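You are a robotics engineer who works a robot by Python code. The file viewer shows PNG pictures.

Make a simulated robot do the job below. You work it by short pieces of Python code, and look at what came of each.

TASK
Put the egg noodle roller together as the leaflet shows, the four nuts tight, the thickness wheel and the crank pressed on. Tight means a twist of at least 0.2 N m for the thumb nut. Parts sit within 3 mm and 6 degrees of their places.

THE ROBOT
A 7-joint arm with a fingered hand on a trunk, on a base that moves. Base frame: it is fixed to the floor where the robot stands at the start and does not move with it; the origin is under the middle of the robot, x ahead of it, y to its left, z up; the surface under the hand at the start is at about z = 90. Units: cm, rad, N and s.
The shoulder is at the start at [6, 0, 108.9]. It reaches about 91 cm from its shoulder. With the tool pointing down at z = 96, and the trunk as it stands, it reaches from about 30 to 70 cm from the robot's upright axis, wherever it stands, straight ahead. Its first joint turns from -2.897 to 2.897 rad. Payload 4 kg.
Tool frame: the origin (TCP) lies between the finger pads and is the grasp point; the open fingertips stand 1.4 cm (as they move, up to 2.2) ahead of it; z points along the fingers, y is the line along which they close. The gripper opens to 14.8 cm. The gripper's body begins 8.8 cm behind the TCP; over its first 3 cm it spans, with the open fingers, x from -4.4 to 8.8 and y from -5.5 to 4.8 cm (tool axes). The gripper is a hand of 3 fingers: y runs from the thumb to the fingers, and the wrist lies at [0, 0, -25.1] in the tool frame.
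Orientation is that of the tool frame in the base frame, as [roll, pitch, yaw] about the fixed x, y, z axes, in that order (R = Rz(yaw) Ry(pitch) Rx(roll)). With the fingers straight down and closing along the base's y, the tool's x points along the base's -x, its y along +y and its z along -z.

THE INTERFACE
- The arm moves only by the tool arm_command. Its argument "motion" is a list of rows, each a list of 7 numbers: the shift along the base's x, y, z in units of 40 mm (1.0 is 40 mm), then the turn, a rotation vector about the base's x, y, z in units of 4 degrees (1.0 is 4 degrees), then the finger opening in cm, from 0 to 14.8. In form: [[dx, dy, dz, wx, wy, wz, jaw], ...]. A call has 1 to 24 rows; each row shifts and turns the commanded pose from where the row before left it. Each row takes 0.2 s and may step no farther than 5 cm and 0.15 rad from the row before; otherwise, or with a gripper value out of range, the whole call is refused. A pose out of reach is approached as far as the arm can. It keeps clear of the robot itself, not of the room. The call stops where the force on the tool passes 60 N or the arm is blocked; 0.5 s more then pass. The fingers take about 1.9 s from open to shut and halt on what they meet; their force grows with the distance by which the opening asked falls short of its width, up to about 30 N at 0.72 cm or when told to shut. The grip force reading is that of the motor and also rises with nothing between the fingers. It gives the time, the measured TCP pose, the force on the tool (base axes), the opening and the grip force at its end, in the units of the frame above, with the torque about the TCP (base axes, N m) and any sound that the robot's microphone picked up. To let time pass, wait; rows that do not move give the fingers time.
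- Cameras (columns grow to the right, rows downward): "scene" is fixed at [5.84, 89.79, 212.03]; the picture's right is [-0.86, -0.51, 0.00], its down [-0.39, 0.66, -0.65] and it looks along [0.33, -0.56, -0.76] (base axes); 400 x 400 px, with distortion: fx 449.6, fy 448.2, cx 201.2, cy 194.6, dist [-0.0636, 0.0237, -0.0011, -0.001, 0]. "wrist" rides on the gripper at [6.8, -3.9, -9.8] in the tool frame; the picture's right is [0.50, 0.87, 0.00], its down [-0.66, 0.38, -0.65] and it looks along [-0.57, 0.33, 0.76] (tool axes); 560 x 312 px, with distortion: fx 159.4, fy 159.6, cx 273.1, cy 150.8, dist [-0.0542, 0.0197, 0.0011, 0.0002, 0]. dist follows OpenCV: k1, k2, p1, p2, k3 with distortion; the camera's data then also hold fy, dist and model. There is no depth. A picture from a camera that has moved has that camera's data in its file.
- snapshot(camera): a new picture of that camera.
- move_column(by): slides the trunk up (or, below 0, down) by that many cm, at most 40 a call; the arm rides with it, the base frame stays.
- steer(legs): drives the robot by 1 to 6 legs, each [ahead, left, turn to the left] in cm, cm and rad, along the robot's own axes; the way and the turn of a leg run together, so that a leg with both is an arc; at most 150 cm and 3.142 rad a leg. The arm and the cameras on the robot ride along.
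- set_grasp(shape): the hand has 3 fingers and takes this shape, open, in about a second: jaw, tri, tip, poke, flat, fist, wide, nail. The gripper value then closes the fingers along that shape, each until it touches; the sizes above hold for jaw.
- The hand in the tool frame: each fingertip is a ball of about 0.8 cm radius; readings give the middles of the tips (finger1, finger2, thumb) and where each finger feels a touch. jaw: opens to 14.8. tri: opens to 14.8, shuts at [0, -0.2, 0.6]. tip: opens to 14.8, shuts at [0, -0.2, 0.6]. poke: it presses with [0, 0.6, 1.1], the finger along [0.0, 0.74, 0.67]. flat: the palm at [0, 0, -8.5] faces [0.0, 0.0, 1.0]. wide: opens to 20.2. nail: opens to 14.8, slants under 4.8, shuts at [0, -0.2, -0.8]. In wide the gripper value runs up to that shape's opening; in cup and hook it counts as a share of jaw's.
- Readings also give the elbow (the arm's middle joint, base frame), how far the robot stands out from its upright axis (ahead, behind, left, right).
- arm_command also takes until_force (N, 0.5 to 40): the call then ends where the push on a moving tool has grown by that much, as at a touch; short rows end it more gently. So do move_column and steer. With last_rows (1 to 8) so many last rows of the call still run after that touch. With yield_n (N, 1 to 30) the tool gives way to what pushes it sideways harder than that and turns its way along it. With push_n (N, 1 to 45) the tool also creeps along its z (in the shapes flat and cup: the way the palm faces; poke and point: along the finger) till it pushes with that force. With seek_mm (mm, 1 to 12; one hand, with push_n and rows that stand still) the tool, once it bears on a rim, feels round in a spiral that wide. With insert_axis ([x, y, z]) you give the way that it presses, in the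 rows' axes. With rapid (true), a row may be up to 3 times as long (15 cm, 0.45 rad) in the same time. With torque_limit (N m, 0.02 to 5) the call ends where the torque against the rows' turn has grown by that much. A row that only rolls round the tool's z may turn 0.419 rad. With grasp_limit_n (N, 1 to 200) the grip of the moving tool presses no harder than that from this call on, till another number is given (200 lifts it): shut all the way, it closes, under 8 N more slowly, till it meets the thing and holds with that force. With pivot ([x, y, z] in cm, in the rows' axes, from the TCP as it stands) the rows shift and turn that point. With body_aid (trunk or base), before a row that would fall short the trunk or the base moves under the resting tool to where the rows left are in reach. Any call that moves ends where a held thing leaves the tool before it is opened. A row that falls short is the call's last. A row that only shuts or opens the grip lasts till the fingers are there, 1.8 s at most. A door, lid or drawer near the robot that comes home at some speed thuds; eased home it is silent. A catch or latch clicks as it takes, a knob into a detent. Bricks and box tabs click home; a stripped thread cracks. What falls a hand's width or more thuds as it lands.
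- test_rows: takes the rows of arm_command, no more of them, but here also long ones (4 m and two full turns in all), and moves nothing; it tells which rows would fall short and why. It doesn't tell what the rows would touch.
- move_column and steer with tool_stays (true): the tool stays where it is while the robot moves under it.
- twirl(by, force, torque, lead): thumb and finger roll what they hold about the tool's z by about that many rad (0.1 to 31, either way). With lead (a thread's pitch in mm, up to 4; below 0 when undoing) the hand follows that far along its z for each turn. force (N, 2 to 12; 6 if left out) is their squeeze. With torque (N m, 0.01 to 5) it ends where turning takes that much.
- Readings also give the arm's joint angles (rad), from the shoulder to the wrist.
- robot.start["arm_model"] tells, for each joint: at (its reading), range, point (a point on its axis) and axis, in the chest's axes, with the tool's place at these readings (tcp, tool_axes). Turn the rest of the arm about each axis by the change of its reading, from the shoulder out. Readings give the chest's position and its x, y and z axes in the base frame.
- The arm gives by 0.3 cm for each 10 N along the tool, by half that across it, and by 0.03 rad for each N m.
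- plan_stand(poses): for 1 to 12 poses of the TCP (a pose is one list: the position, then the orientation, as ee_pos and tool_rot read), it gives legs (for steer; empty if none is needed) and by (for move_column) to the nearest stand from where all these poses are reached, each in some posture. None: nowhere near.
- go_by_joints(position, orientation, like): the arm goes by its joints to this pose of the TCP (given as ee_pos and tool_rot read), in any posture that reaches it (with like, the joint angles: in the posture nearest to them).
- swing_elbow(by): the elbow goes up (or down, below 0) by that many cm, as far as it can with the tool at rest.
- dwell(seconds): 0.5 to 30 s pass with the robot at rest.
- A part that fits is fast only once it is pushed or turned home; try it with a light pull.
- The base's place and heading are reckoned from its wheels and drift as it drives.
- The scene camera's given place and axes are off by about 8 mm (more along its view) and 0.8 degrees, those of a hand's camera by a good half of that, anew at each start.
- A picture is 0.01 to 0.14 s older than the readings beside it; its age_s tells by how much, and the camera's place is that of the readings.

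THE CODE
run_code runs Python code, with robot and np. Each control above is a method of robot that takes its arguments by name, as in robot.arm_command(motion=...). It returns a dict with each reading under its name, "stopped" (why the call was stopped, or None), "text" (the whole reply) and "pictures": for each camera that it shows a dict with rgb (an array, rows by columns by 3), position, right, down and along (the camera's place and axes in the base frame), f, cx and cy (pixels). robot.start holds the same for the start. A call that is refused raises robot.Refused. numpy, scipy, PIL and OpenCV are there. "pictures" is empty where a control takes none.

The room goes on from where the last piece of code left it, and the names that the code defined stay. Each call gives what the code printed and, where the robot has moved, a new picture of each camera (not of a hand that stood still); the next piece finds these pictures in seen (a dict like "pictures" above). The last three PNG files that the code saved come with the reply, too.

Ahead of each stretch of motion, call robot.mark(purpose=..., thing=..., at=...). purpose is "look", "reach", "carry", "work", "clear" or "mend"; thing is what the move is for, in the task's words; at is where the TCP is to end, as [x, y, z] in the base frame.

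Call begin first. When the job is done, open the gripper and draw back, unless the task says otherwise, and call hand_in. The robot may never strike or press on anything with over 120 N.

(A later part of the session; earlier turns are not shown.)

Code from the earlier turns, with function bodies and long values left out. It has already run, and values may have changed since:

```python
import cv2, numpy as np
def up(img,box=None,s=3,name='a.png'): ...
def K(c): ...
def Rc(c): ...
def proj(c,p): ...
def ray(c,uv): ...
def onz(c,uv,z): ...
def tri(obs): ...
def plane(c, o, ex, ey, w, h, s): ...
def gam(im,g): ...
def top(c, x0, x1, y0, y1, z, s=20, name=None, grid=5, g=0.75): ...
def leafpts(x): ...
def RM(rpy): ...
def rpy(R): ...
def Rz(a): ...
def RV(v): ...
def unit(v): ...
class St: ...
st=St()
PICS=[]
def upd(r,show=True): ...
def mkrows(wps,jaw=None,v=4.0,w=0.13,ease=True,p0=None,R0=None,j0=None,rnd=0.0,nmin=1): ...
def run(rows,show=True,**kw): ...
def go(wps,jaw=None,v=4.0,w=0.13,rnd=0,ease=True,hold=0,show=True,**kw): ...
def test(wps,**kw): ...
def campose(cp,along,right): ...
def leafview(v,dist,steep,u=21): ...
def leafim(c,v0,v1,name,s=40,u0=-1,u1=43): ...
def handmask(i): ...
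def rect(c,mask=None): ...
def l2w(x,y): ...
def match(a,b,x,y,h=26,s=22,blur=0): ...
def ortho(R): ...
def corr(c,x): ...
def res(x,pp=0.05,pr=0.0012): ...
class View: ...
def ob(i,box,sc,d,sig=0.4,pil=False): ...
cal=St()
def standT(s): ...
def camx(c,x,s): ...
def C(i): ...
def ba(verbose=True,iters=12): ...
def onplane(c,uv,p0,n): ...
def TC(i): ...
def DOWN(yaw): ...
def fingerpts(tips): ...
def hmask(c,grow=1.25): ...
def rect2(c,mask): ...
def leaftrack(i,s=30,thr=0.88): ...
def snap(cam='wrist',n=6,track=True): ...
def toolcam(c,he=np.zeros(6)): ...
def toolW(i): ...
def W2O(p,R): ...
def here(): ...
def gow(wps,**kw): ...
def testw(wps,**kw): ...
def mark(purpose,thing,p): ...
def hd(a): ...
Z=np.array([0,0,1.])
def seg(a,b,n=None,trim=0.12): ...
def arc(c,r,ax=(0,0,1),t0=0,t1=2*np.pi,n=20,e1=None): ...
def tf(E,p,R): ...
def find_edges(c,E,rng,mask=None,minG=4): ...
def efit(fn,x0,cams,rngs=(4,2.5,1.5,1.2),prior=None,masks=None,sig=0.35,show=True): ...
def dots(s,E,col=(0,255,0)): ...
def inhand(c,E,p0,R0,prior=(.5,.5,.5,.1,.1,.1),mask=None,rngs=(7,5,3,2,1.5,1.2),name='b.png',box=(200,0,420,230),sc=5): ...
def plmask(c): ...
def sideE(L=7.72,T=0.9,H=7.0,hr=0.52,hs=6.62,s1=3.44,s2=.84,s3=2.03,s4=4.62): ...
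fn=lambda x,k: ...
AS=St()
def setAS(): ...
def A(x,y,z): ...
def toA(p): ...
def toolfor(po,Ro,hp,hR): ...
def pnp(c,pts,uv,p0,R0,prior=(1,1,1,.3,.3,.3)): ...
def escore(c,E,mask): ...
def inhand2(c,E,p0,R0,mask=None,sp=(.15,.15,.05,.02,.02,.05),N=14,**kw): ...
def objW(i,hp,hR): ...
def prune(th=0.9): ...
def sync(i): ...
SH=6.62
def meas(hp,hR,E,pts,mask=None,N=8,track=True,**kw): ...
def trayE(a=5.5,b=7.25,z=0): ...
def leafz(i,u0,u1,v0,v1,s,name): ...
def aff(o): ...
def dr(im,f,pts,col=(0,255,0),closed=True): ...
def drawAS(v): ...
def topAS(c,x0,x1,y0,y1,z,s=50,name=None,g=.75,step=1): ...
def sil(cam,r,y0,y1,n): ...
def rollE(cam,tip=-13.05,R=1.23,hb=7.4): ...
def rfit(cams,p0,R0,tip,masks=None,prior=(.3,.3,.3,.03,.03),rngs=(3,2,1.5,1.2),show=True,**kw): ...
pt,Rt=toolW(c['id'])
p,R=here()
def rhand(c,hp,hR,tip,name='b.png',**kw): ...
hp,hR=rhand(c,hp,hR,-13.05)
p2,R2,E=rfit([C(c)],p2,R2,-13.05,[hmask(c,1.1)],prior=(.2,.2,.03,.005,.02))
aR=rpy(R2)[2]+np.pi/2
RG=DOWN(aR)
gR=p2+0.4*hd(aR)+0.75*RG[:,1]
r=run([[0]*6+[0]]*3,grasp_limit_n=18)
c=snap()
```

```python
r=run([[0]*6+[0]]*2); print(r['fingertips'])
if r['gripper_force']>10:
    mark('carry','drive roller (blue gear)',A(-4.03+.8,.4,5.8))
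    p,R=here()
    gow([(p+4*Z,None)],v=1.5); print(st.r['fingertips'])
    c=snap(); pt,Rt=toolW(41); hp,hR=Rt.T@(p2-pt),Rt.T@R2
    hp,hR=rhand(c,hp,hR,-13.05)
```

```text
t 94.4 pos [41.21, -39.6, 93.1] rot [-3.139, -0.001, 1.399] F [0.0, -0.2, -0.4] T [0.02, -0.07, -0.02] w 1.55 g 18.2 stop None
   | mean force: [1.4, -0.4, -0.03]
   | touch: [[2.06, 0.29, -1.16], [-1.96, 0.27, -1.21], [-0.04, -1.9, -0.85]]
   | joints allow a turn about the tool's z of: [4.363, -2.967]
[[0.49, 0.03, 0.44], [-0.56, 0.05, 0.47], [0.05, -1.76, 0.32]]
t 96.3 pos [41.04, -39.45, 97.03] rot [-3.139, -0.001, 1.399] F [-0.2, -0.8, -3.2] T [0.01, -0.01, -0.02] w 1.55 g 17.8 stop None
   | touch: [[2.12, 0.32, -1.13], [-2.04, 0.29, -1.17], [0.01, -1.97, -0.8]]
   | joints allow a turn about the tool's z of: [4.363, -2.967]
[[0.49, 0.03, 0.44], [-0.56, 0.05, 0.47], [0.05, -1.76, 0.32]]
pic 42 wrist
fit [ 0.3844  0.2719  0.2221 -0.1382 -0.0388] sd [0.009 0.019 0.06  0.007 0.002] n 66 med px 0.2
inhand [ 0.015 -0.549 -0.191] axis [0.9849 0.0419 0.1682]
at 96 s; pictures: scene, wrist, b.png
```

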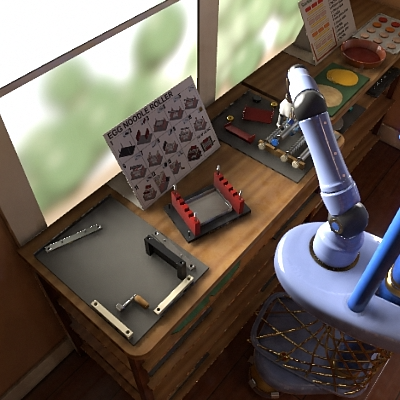

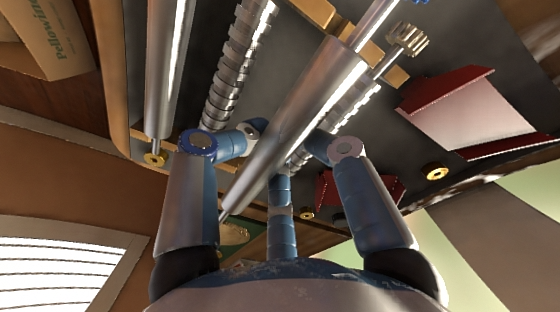

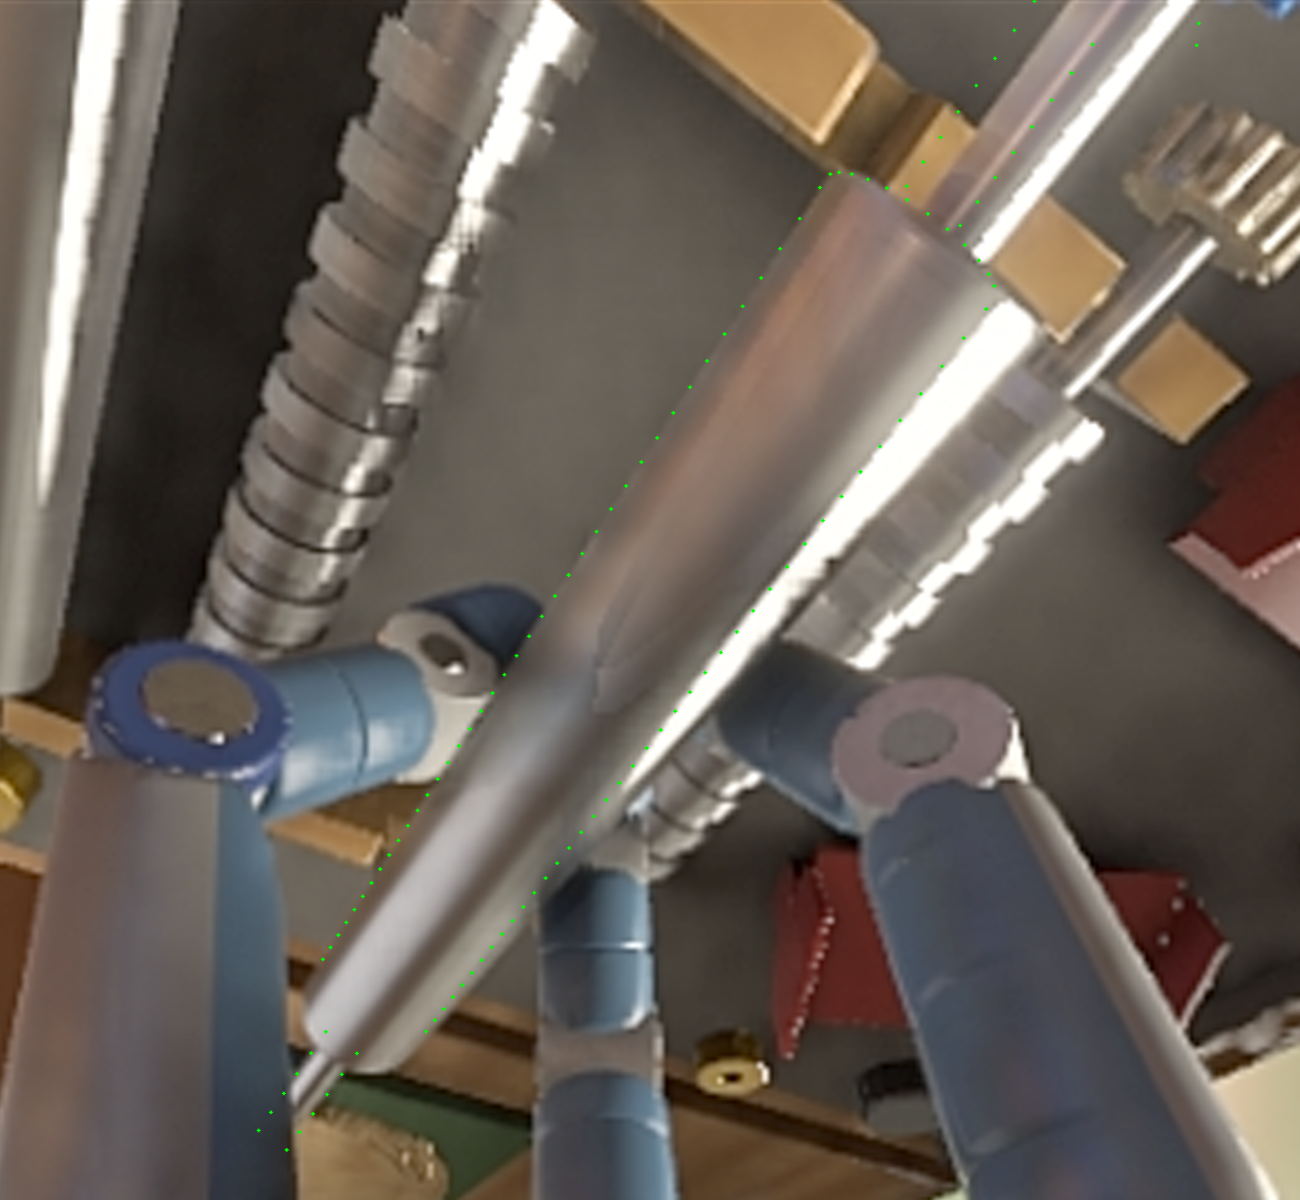

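```python
hR0=np.array([[0,1,0],[1,0,0],[0,0,-1.]])
def rhand(c,hp,hR,tip,name='b.png',prior=(.3,.3,.1,.02,.03),rngs=(4,3,2,1.5,1.2),m=None,**kw):
    if m is None:
        m=np.zeros((312,560),np.uint8); m[125:,:219]=1
    p,R,E=rfit([TC(c)],hp,hR,tip,[m],prior=prior,rngs=rngs,**kw)
    if name: View(TC(c),(160,0,420,240),5,0.75).dots(E).save(name)
    print('inhand',p.round(3),'axis',R[:,1].round(4)); return p,R
hp,hR=rhand(c,np.array([-.4,-.75,-1.5]),hR0,-13.05)
```

```text
fit [-0.0647 -0.1381  0.0208 -0.0285 -0.0061] sd [0.008 0.01  0.025 0.005 0.002] n 98 med px 0.26
inhand [-0.465 -0.888 -1.479] axis [0.9996 0.0061 0.0285]
at 96 s; pictures: b.png
```

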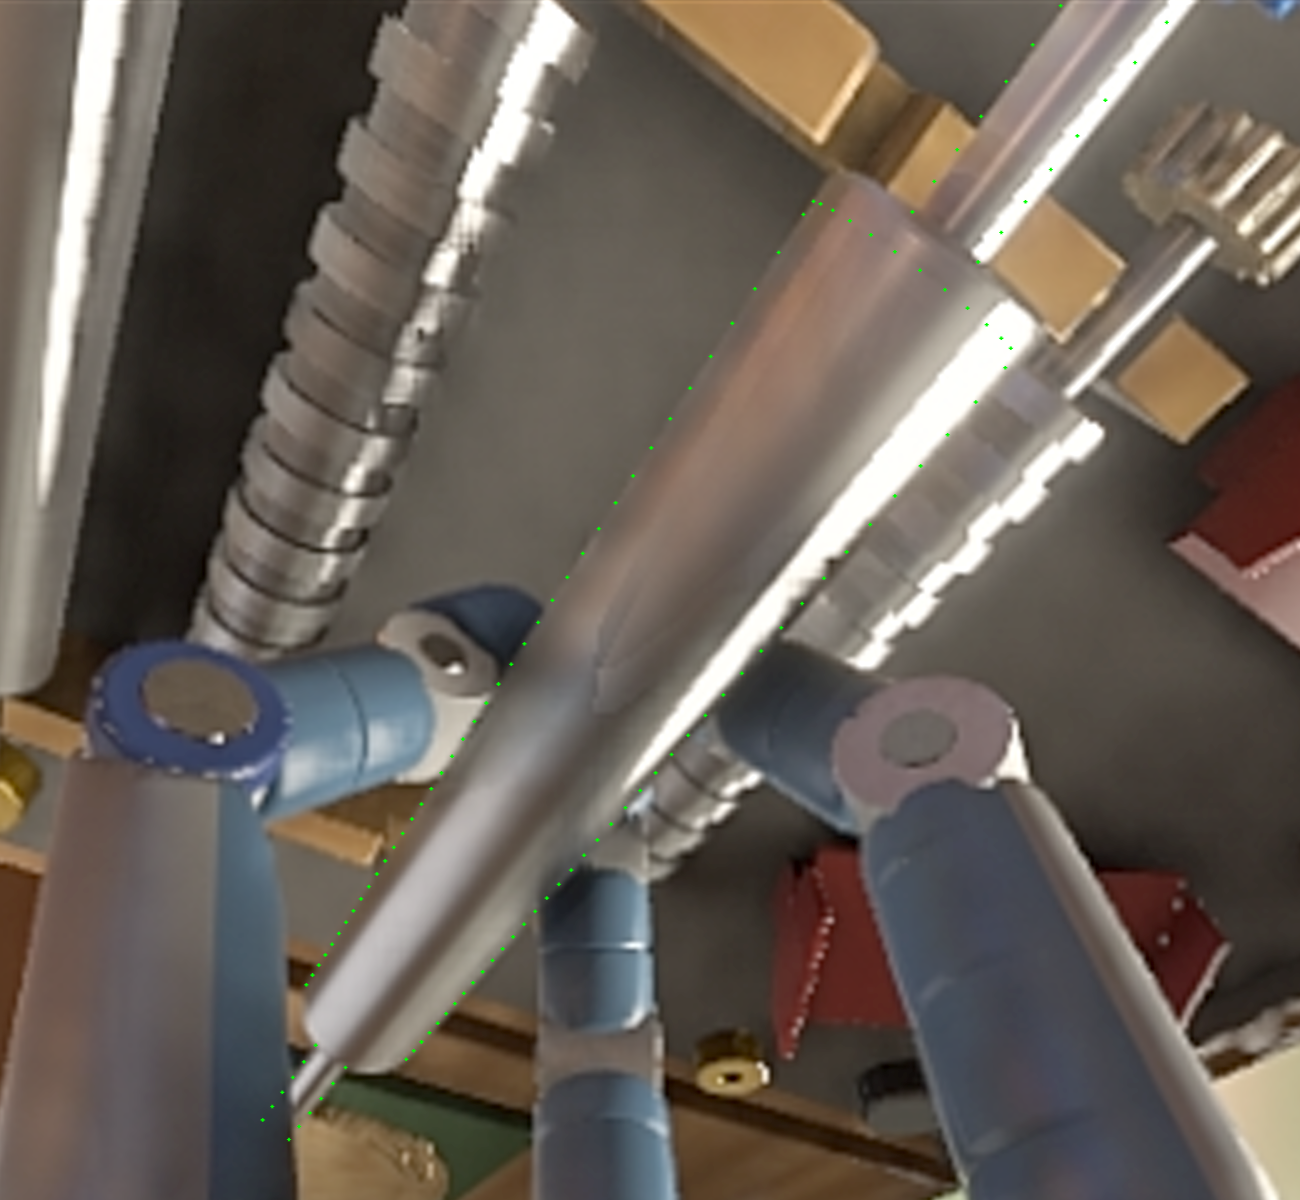

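```python
hp,hR=rhand(c,hp+[.32,0,0],hR,-13.05,rngs=(2,1.5,1.2),name=None)
def rolltool(po,hp,hR,T=0):
    # tool pose that lays the roller along AS y at po, the hand tilted back by T
    R=AS.R@RV([0,T,0])@AS.R.T@DOWN(AS.a+np.pi/2)
    a=R@hR[:,1]; b=AS.R[:,1]; R=RV(np.cross(a,b))@R
    return np.array(po)-R@hp,R
pv,Rv=rolltool(A(-4.03,0,8.6),hp,hR); print(pv,rpy(Rv))
p,R=here()
gow([(np.r_[p[:2]+[0,3],104.5],None),(np.r_[pv[:2]+[-2,-5],105],Rv),(np.r_[pv[:2],104],Rv),(pv,Rv)],rnd=2.5,v=3.8)
c=snap(); leaftrack(c['id']); ba(False,iters=6); prune(); setAS(); print(st.r['fingertips'])
hp,hR=rhand(c,hp,hR,-13.05,rngs=(3,2,1.5,1.2))
def rollAS(i,hp,hR):
    po,Ro=objW(i,hp,hR); print('roller ends in AS',toA(po+8.5*Ro[:,1]).round(2),toA(po-8.5*Ro[:,1]).round(2),'mid',toA(po).round(2)); return po,Ro
po,Ro=rollAS(c['id'],hp,hR)
SL=[-4.03,-1.43,1.43,4.03]
def drawAS(v):
    for s in(-1,1):
        v.line([A(-7.85,s*8.5-.87,SH),A(7.85,s*8.5-.87,SH),A(7.85,s*8.5+.87,SH),A(-7.85,s*8.5+.87,SH)],(0,255,255),True)
        for t in(-1,1): v.circ(A(t*AS.hx,s*AS.hy,10.6),.33,col=(0,255,255))
        for x in SL:
            for t in(-.58,.58): v.line([A(x+t,s*8.5-.87,SH),A(x+t,s*8.5+.87,SH)],(0,255,255))
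    v.line([A(-8.36,-12.35,0),A(8.36,-12.35,0),A(8.36,12.35,0),A(-8.36,12.35,0)],(0,255,255),True); return v
drawAS(View(C(c),(160,0,520,240),4.5,0.7)).ticks().save('a.png')
```

```text
fit [ 0.0014 -0.0061 -0.0083 -0.0031 -0.0012] sd [0.005 0.01  0.025 0.005 0.002] n 102 med px 0.22
inhand [-0.143 -0.894 -1.488] axis [0.9995 0.0072 0.0316]
[47.8312868  7.3034673 98.7722652] [ 3.14147835 -0.03157475  1.08430826]
t 100.1 pos [48.28, 7.3, 98.63] rot [3.141, -0.026, 1.082] F [0.4, -0.5, -3.7] T [-0.05, -0.01, -0.02] w 1.53 g 18.1 stop None
   | touch: [[2.07, 0.3, -1.17], [-1.98, 0.2, -1.26], [0.04, -1.99, -0.85]]
   | joints allow a turn about the tool's z of: [3.316, -3.665]
pic 43 wrist
leaf 43 13 [-0.09 -0.02]
he [-0.5507  0.0954 -0.126  -0.0046 -0.0066 -0.0063] sd [0.0201 0.0359 0.0369 0.0005 0.0006 0.0006]
sc [ 0.1822  0.3159  0.1252 -0.0013  0.0143  0.0003] chi 283.0 1490 prior 105.1 tips [ 2.1  1.1 -2.   0.3 -1.2 -1.2 -0.6 -0.3 -1.1  1.4 -0.6 -1.6]
{1: array([-0.2914, -0.0484,  0.0015]), 2: array([-0.3176, -0.1402,  0.0042])}
pruned 0
AS [50.512  5.659 91.636] -0.4941 hx 6.623 hy 8.516 top 102.17
[[0.54, -0.1, 0.39], [-0.43, -0.14, 0.39], [0.05, -1.76, 0.32]]
fit [-0.0011 -0.0639 -0.2069  0.0061  0.0005] sd [0.005 0.009 0.022 0.005 0.002] n 104 med px 0.18
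inhand [-0.144 -0.958 -1.694] axis [0.9997 0.0068 0.0255]
roller ends in AS [-3.99  8.44  8.69] [-3.99 -8.56  8.7 ] mid [-3.99 -0.06  8.7 ]
at 100 s; pictures: scene, wrist, b.png, a.png
```

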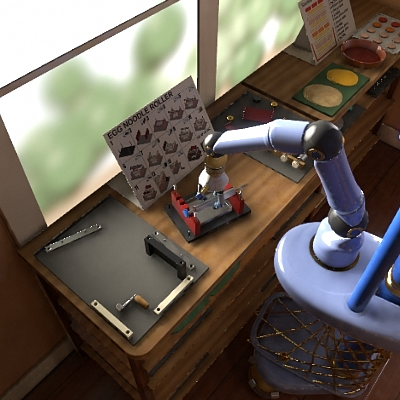

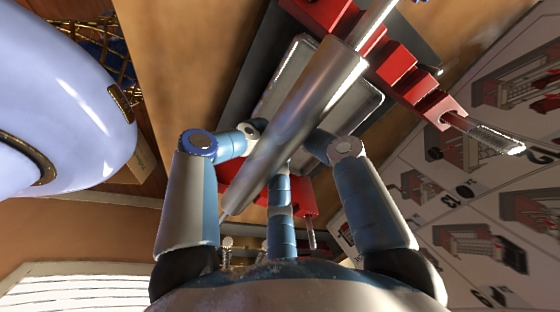

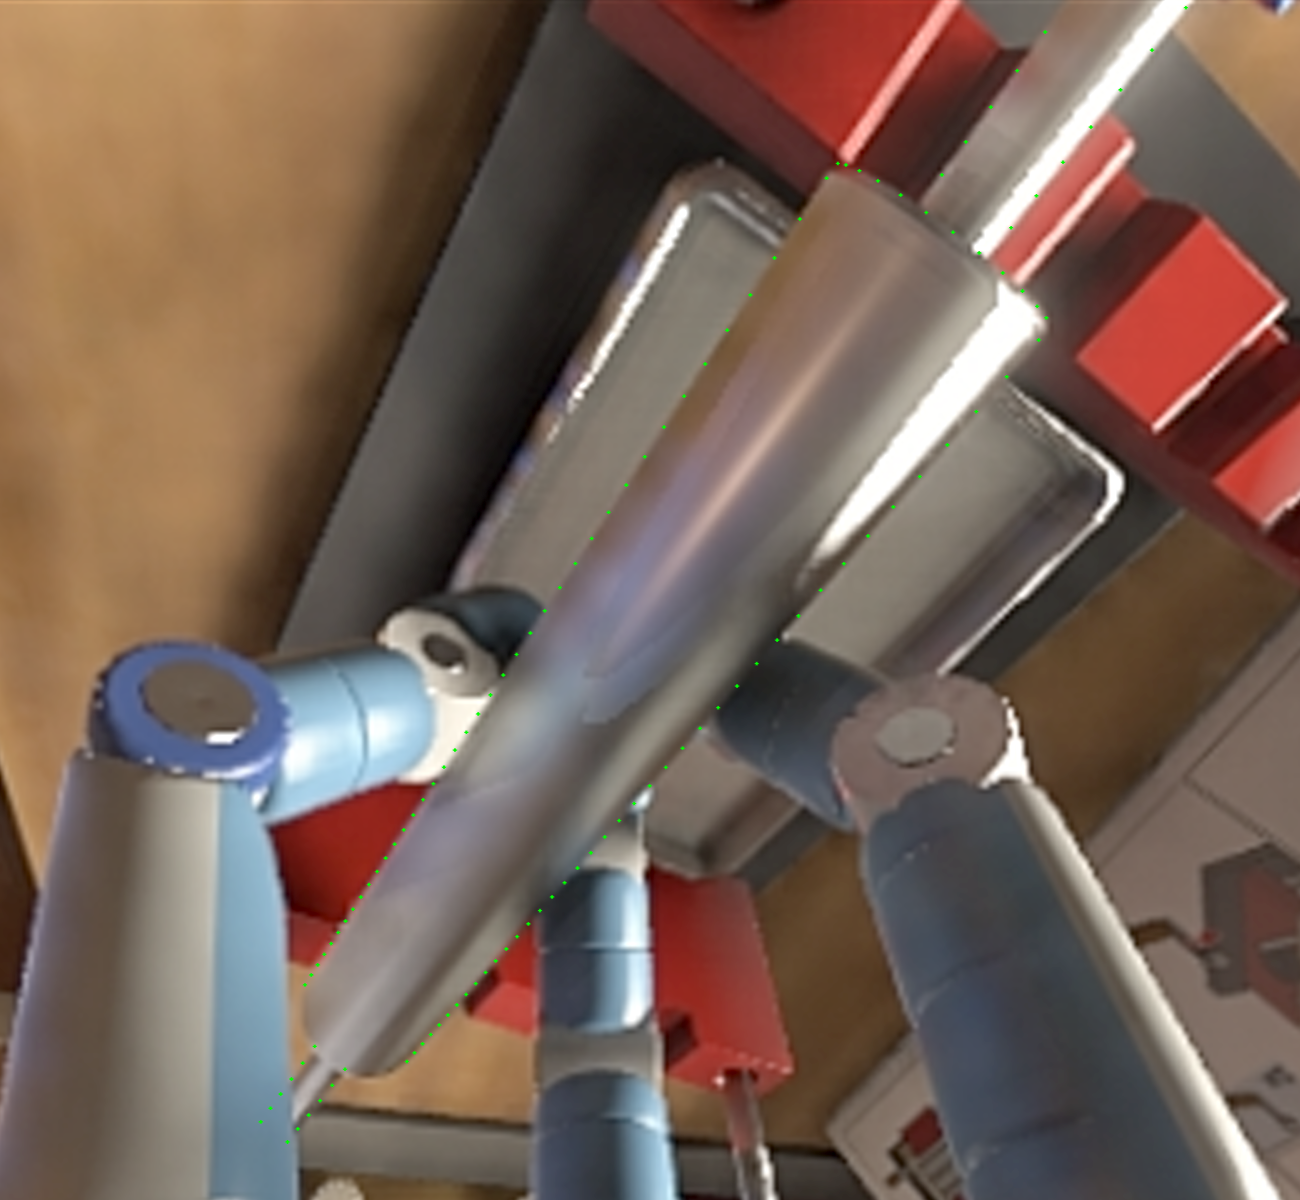

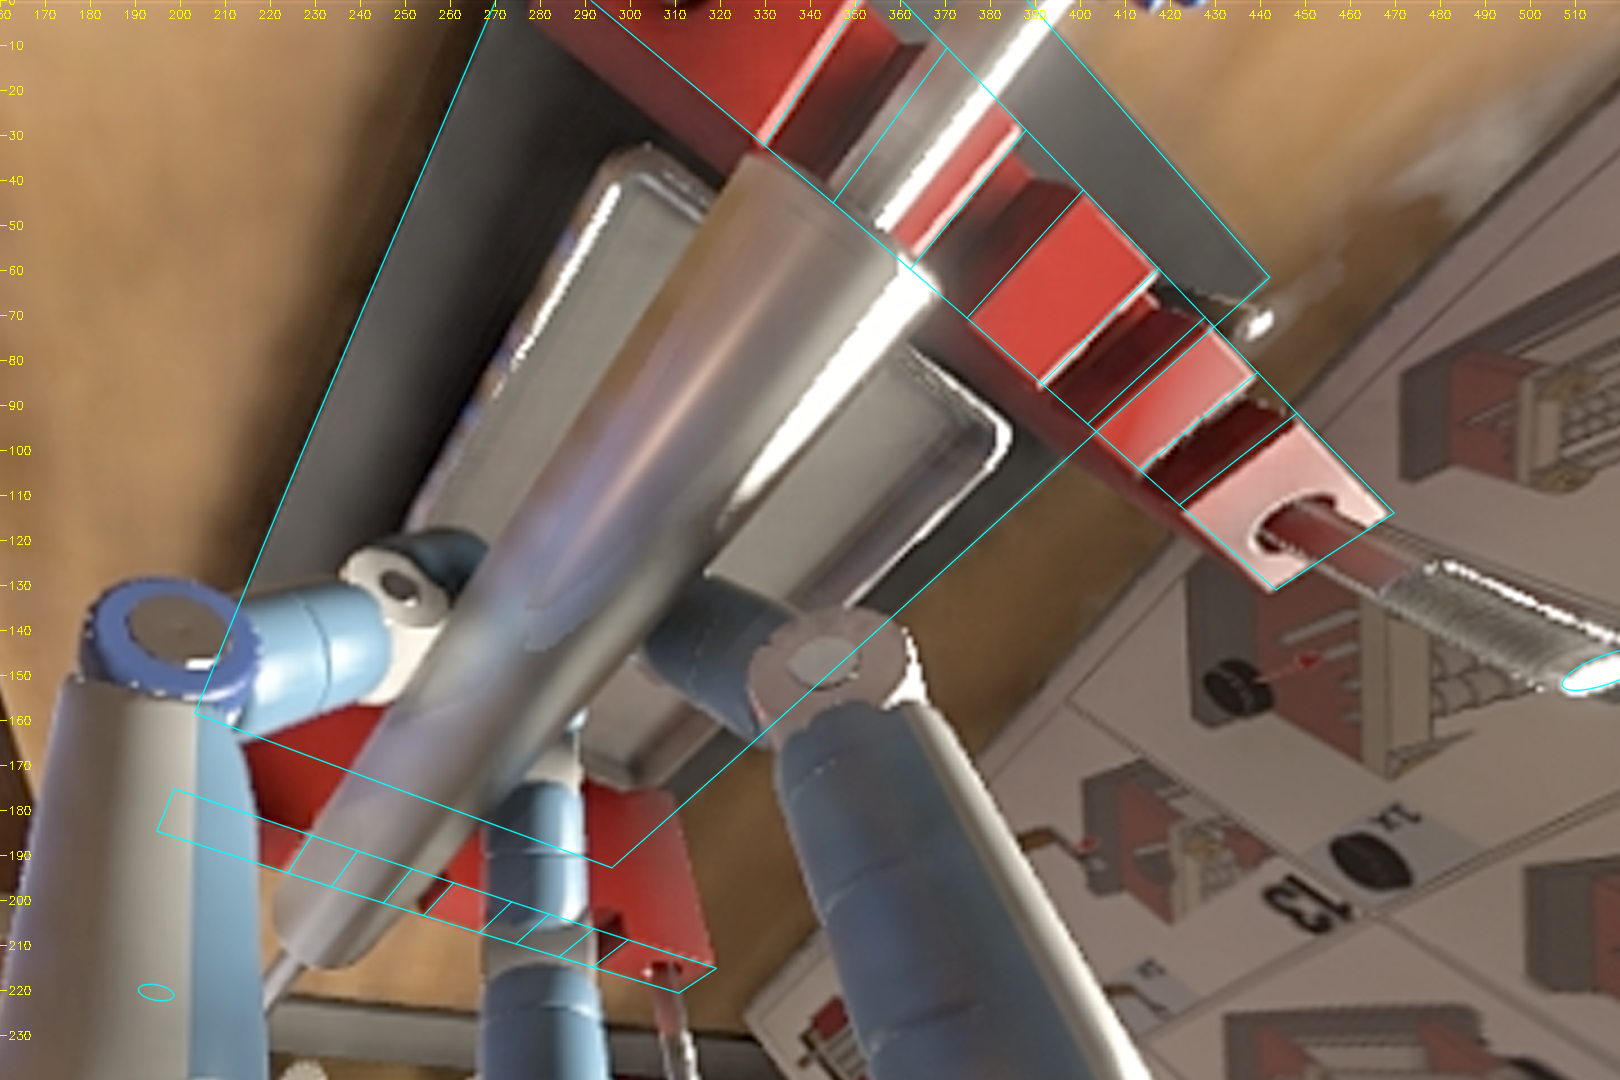

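```python
sync(43)
pv,Rv=rolltool(A(-4.0,0,7.6),hp,hR)
rows=mkrows([W2O(pv,Rv)],v=1)+[[0,0,-.25/4,0,0,0,0]]*10
r=run(rows,until_force=5)
c=snap(); print(st.r['fingertips'])
hp,hR=rhand(c,hp,hR,-13.05,rngs=(3,2,1.5,1.2),name=None); po,Ro=rollAS(c['id'],hp,hR)
drawAS(View(C(c),(160,0,520,240),4.5,0.7)).ticks().save('a.png')
```

```text
t 103.0 pos [48.01, 7.34, 95.09] rot [-3.141, -0.027, 1.082] F [0.0, 0.3, 0.9] T [0.05, 0.02, -0.02] w 1.22 g 17.6 stop None
   | touch: [[2.51, 0.3, -2.19], -, [0.07, -1.96, -2.04]]
   | joints allow a turn about the tool's z of: [3.316, -4.538]
pic 44 wrist
[[0.64, -0.23, 0.37], [-0.39, -0.32, 0.44], [-0.05, -1.31, 0.29]]
fit [ 0.0657 -0.0603 -0.0367  0.0303 -0.0049] sd [0.008 0.017 0.034 0.007 0.004] n 76 med px 0.64
inhand [-0.079 -1.018 -1.731] axis [ 0.9999  0.0117 -0.0048]
roller ends in AS [-4.16  8.39  5.52] [-4.22 -8.6   4.98] mid [-4.19 -0.11  5.25]
at 103 s; pictures: scene, wrist, a.png
```

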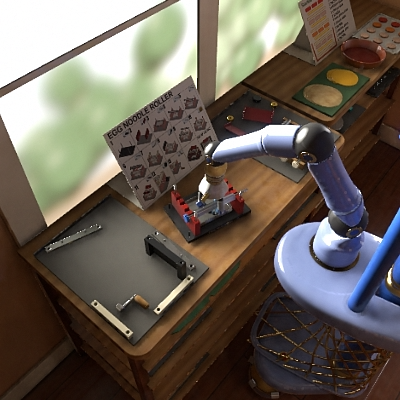

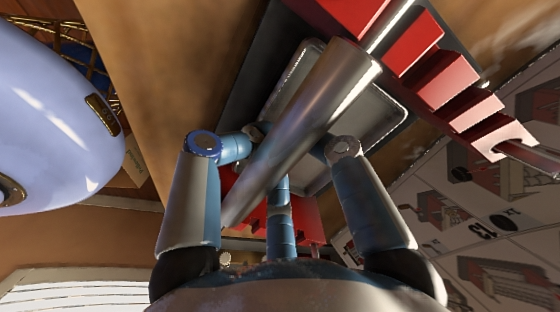

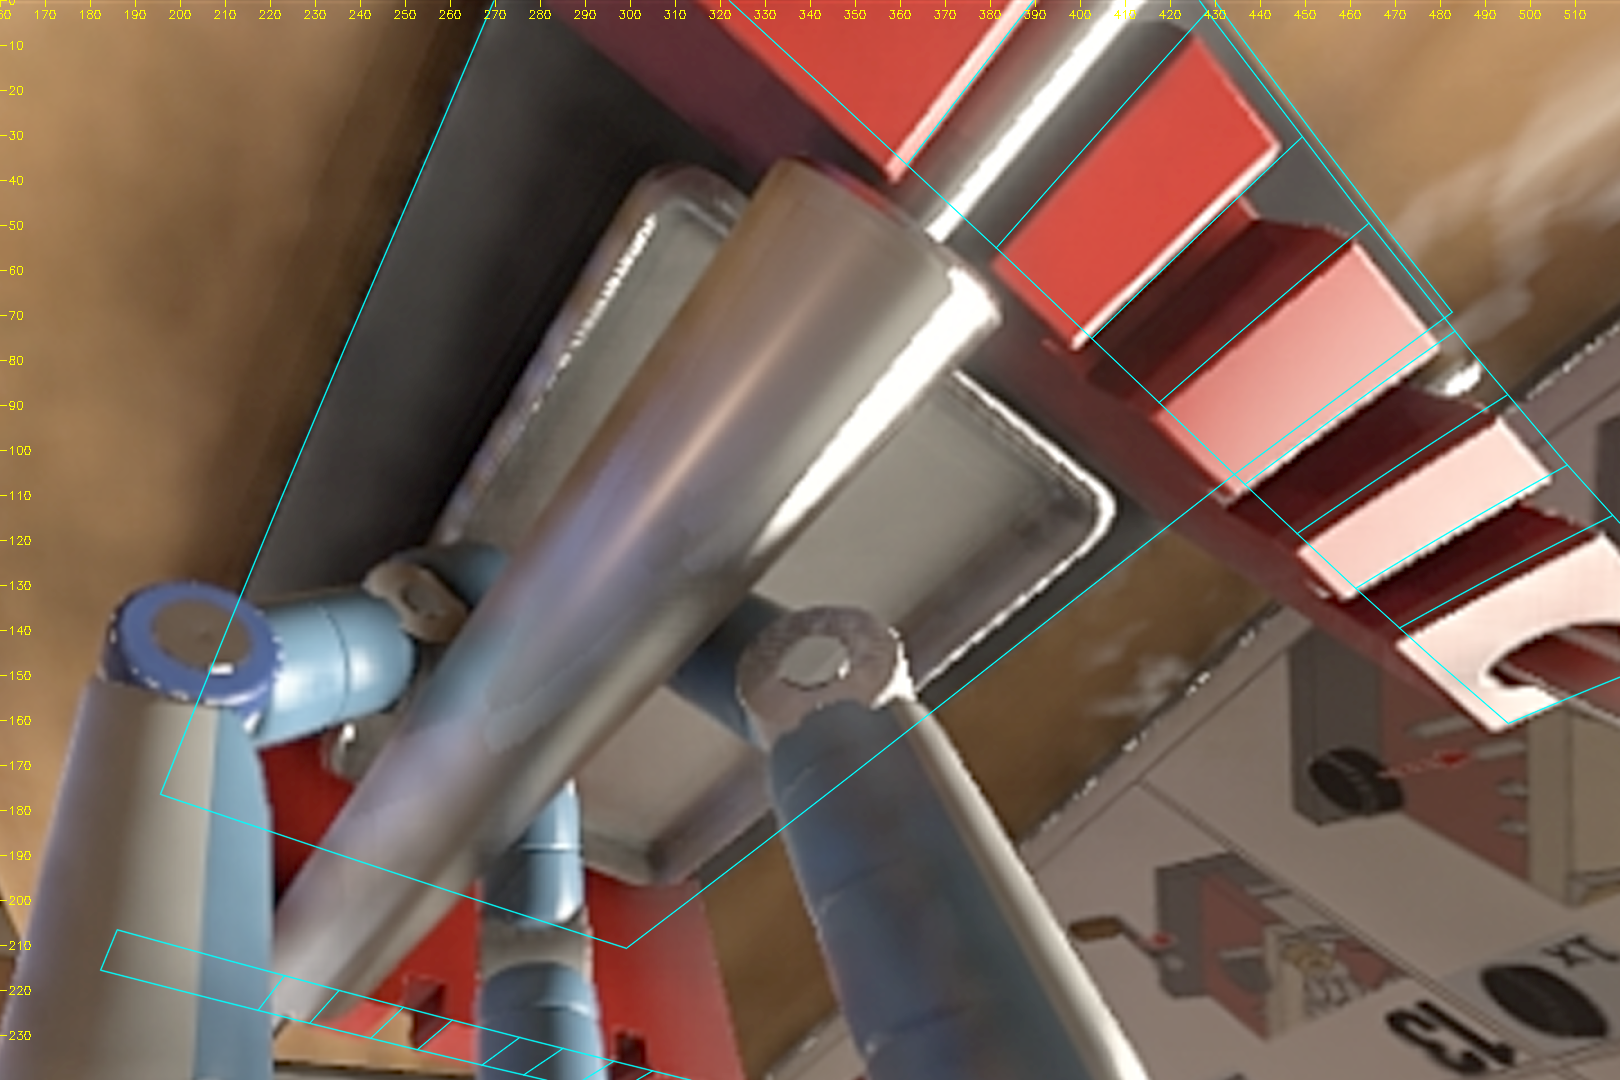

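```python
p,R=here(); mark('clear','drive roller (blue gear)',p+10*Z)
run([[0]*6+[4.8]])
gow([(p+10.5*Z,None)],v=3.5)
c=snap(); leaftrack(c['id']); ba(False,iters=6); prune(); setAS()
p1_,R1_,E=rfit([C(c)],A(-4.03,0,6.05),AS.R,-13.05,[hmask(c,1.1)],prior=(.1,.3,.3,.01,.01)); print(toA(p1_),rpy(AS.R.T@R1_))
drawAS(View(C(c),(160,0,480,200),5,0.7)).dots(E).ticks().save('a.png')
aR=1.402; pR2=cal.X['R2t']+10.94*hd(aR); print(pR2,cal.X['R2g']-10.5*hd(aR))
pR2=(pR2+cal.X['R2g']-10.5*hd(aR))/2
RG=DOWN(aR); gR=pR2+0.3*hd(aR)+0.76*RG[:,1]; gR[2]=93.05
sync(c['id']); mark('reach','second smooth roller',gR)
testw([(gR+5*Z,RG),(gR,RG)])
gow([((40,-12,105.5),RG,4.4),(gR+[0,1.5,8],RG),(gR+4.5*Z,RG)],rnd=2.5,v=4.3)
c=snap()
pR2,RR2,E=rfit([C(c)],pR2,Rz(aR-np.pi/2),-10.94,[hmask(c,1.1)],prior=(.2,.2,.03,.005,.02)); print(pR2,rpy(RR2))
View(C(c),(160,0,420,240),5,0.75).dots(E).save('b.png')
```

```text
t 104.0 pos [48.09, 7.4, 95.18] rot [-3.141, -0.027, 1.082] F [-0.1, 0.8, 0.2] T [0.0, -0.02, -0.03] w 4.73 g 0.0 stop None
   | mean force: [0.35, -0.36, -0.12]
   | joints allow a turn about the tool's z of: [3.316, -4.538]
t 105.5 pos [48.0, 7.4, 105.7] rot [3.14, -0.027, 1.083] F [-0.2, -0.4, 0.2] T [0.0, -0.02, 0.01] w 4.74 g 0.1 stop None
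   | joints allow a turn about the tool's z of: [3.316, -3.665]
pic 45 wrist
leaf 45 19 [0.1  0.09]
he [-0.5514  0.1003 -0.1269 -0.0043 -0.0065 -0.0063] sd [0.0198 0.0356 0.0367 0.0005 0.0006 0.0006]
sc [ 0.185   0.2775  0.1301 -0.0015  0.0144  0.    ] chi 294.0 1528 prior 107.8 tips [ 2.1  1.1 -2.   0.3 -1.2 -1.2 -0.6 -0.3 -1.1  1.4 -0.7 -1.6]
{1: array([-0.2961, -0.0564,  0.0017]), 2: array([-0.3119, -0.1303,  0.0038])}
pruned 0
AS [50.505  5.651 91.644] -0.494 hx 6.621 hy 8.514 top 102.18
fit [-0.0548  0.0438 -0.6085  0.0123 -0.0116] sd [0.029 0.011 0.113 0.009 0.002] n 101 med px 0.57
[-4.09902409  0.01254206  5.44149631] [ 0.01232888  0.00007138 -0.01157863]
[ 30.39823763 -38.0856346   93.31663808] [ 30.3578019  -38.04949746  93.32278797]
every row is in reach
fingertips at the last pose, as now bent (base frame): [[33.5, -35.4, 92.5], [32.6, -40.7, 92.5], [28.3, -37.2, 92.5]]
t 108.8 pos [31.25, -37.62, 97.62] rot [-3.139, -0.002, 1.397] F [0.8, -0.2, -0.2] T [-0.02, 0.01, -0.01] w 4.43 g 0.0 stop None
   | joints allow a turn about the tool's z of: [4.712, -2.094]
pic 46 wrist
fit [-0.1696 -0.0286 -0.0311 -0.0052  0.0029] sd [0.008 0.007 0.026 0.004 0.001] n 108 med px 0.23
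[ 30.20838935 -38.09618441  93.28856838] [-0.0052442   0.00000747 -0.16594593]
at 109 s; pictures: scene, wrist, a.png, b.png
```

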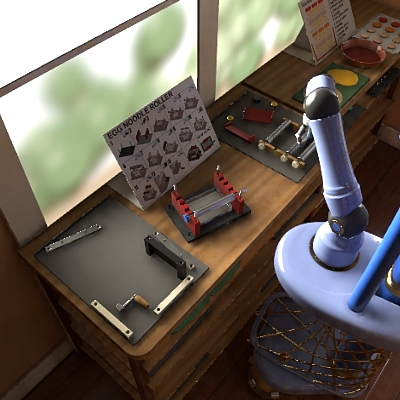

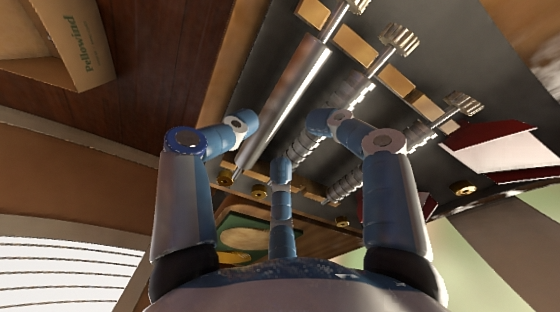

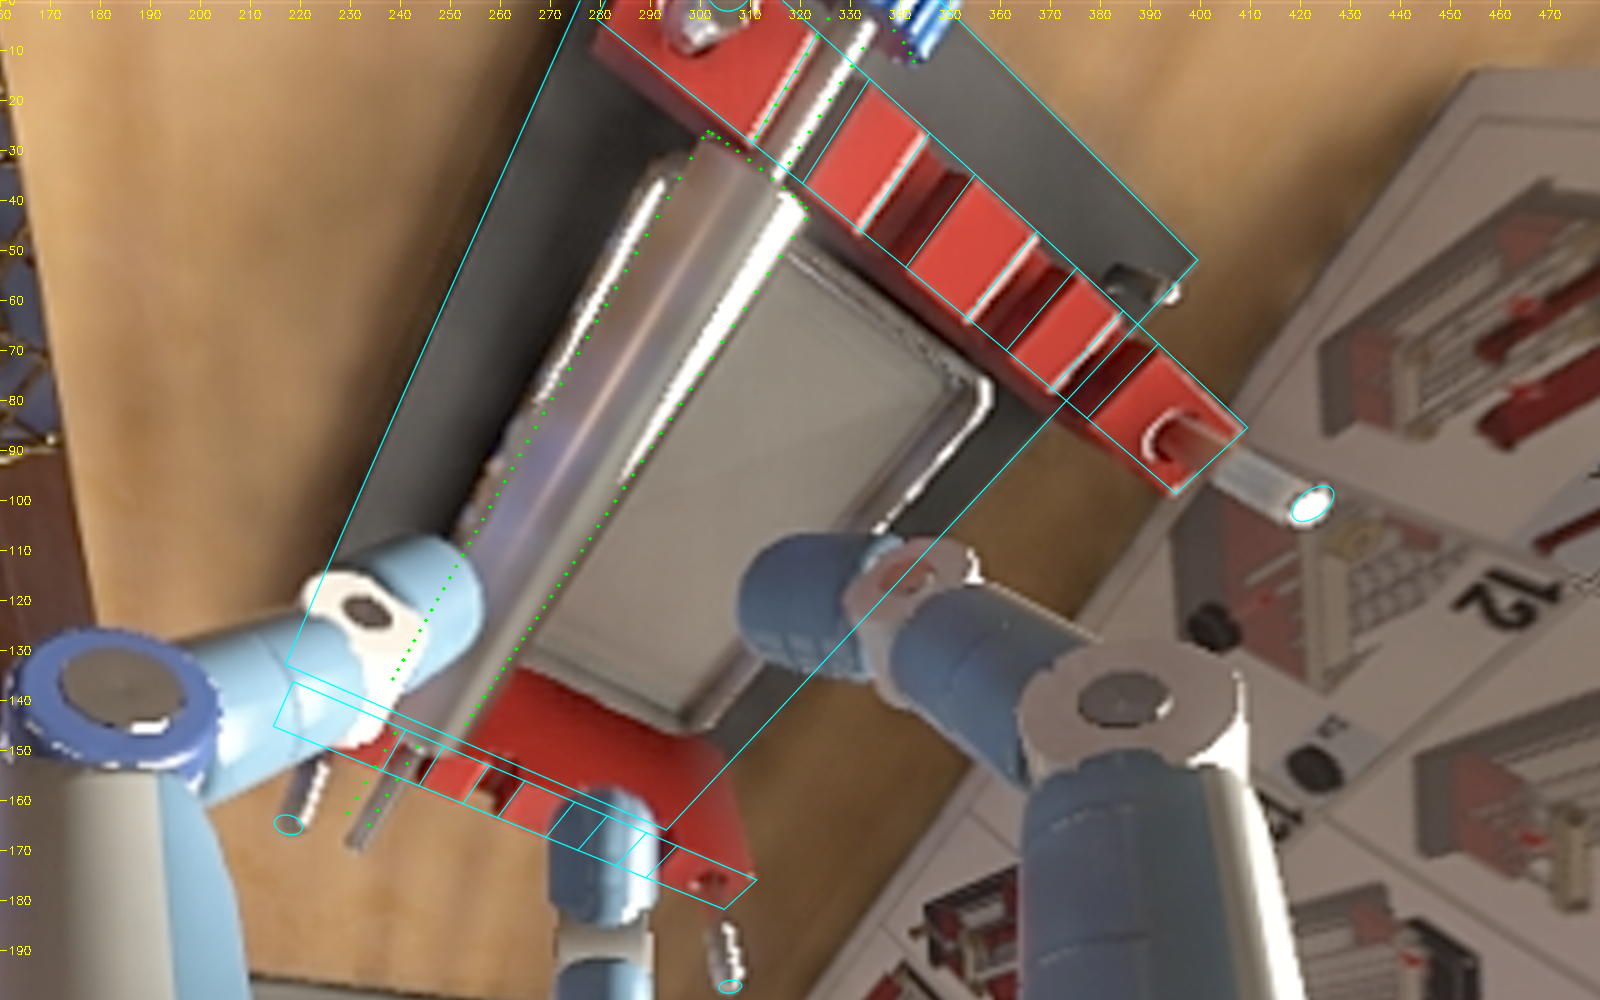

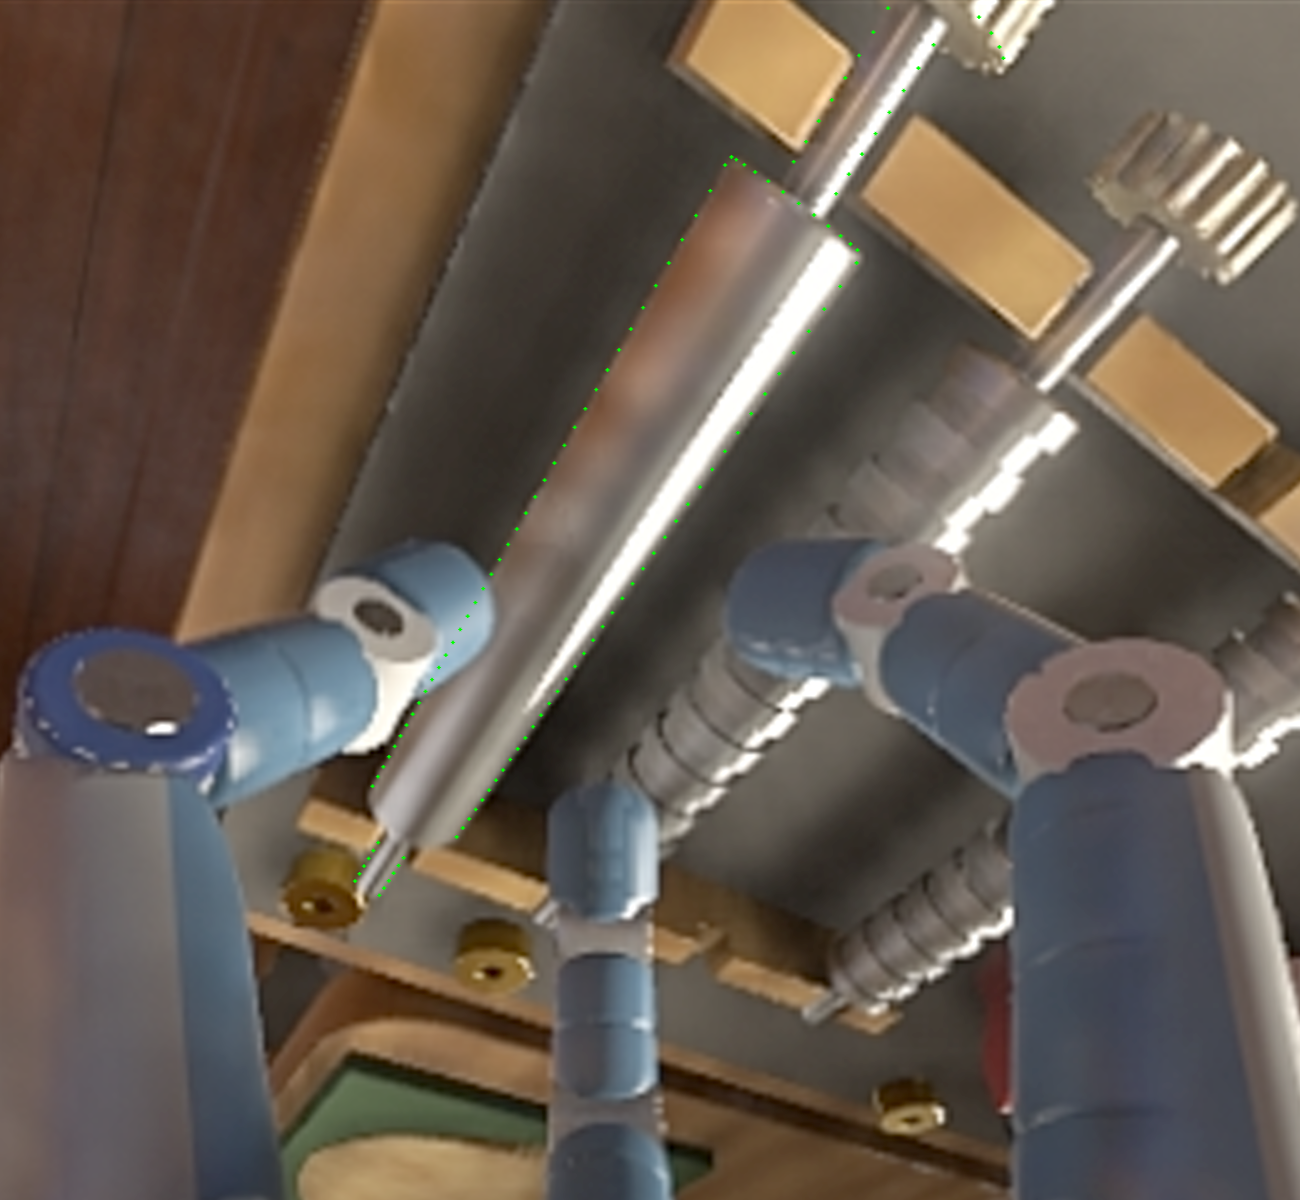

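```python
ob(46,(160,0),5,dict(nut4=(322,905),nut3=(492,971),nut2=(908,1118),R2t=(368,893),C2t=(812,1016)),0.35)
ob(0,(205,80),9,dict(nut4=(1109,482)),0.6,pil=True)
def tilttool(xs,T,h=.85,dx=.1,y=0):
    R=AS.R@RV([0,T,0])@AS.R.T@DOWN(AS.a+np.pi/2)
    return A(xs+dx,y,6.05+h)-R@np.array([0,-.72,.6]),R
for xs in SL[1:]:
    pv,Rv=tilttool(xs,np.radians(38)); print(pv,Rv[:,2]); testw([((38,-20,108),None),(pv+8*Z,Rv),(pv,Rv)])
aR=rpy(RR2)[2]+np.pi/2; RG=DOWN(aR); gR=pR2+0.2*hd(aR)+0.76*RG[:,1]; gR[2]=93.1
sync(46); mark('reach','second smooth roller',gR)
gow([(gR,RG,4.4)],v=2.2)
r=run([[0]*6+[0]]*3,grasp_limit_n=12); print(r['fingertips'])
```

```text
[50.1587755   5.83762182 98.57323781] [-0.5420625   0.29190288 -0.78801075]
every row is in reach
fingertips at the last pose, as now bent (base frame): [[52.6, 7.8, 97.2], [50.1, 3.2, 97.2], [48.3, 7.2, 100.0]]
[52.67687811  4.48161324 98.57323781] [-0.5420625   0.29190288 -0.78801075]
every row is in reach
fingertips at the last pose, as now bent (base frame): [[55.1, 6.4, 97.2], [52.7, 1.8, 97.2], [50.8, 5.8, 100.0]]
[54.96606229  3.24887816 98.57323781] [-0.5420625   0.29190288 -0.78801075]
every row is in reach
fingertips at the last pose, as now bent (base frame): [[57.4, 5.2, 97.2], [54.9, 0.6, 97.2], [53.1, 4.6, 100.0]]
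t 110.0 pos [31.44, -37.88, 93.31] rot [-3.138, -0.001, 1.405] F [-0.5, -0.3, -0.7] T [0.02, 0.02, -0.06] w 4.4 g 0.0 stop None
   | joints allow a turn about the tool's z of: [4.712, -2.967]
t 111.7 pos [31.52, -37.87, 93.15] rot [-3.138, -0.001, 1.405] F [2.9, -0.8, 0.4] T [0.0, 0.01, 0.05] w 1.92 g 0.1 stop None
   | mean force: [0.35, 0.12, -0.26]
   | touch: [[0.87, 0.14, 0.46], [-0.98, 0.1, 0.45], [0.0, -2.28, 0.45]]
   | joints allow a turn about the tool's z of: [4.712, -2.967]
[[0.91, 0.73, 0.76], [-0.98, 0.73, 0.7], [0.0, -2.83, 0.78]]
at 112 s; pictures: scene, wrist
```

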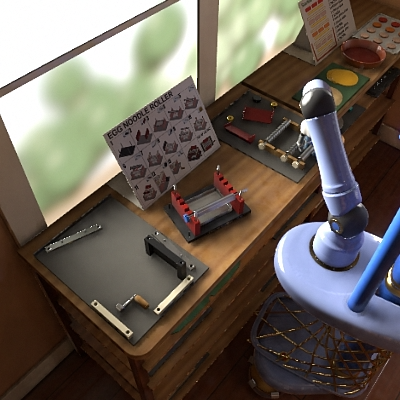

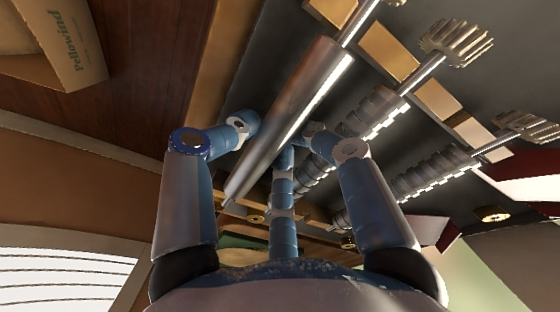

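```python
def grip(limit=None,th=5,n=3):
    kw={} if limit is None else dict(grasp_limit_n=limit)
    for i in range(n):
        r=run([[0]*6+[0]]*2,**kw); print(r['fingertips'])
        if r['gripper_force']>th: break
    return r
r=grip()
mark('carry','second smooth roller',tilttool(SL[1],np.radians(38))[0])
p,R=here()
gow([(p+4*Z,None)],v=1.8); print(st.r['fingertips'])
c=snap()
hp,hR=rhand(c,np.array([-.1,-.9,-1.3]),hR0,-10.94,prior=(.3,.3,.3,.02,.03),rngs=(6,4,3,2,1.5,1.2))
```

```text
t 112.2 pos [31.52, -37.96, 93.14] rot [-3.138, -0.001, 1.405] F [3.5, -0.5, 0.3] T [-0.02, -0.06, 0.0] w 1.87 g 12.2 stop None
   | mean force: [2.41, -0.39, -0.24]
   | touch: [-, -, [0.01, -2.23, 0.38]]
   | joints allow a turn about the tool's z of: [4.712, -2.967]
[[0.52, 0.59, 0.59], [-0.55, 0.62, 0.57], [0.02, -2.69, 0.6]]
t 113.4 pos [31.53, -37.92, 97.21] rot [-3.14, -0.001, 1.405] F [0.7, 0.0, -3.4] T [-0.03, -0.02, -0.01] w 1.89 g 12.3 stop None
   | touch: [-, -, [0.06, -2.25, 0.31]]
   | joints allow a turn about the tool's z of: [4.712, -2.094]
[[0.45, 0.48, 0.59], [-0.63, 0.58, 0.56], [0.02, -2.69, 0.6]]
pic 47 wrist
fit [-0.1073 -0.1743 -0.4841  0.0509  0.0156] sd [0.007 0.011 0.028 0.006 0.002] n 99 med px 0.38
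inhand [-0.207 -1.074 -1.784] axis [ 0.9986 -0.0156 -0.0509]
at 113 s; pictures: scene, wrist, b.png
```

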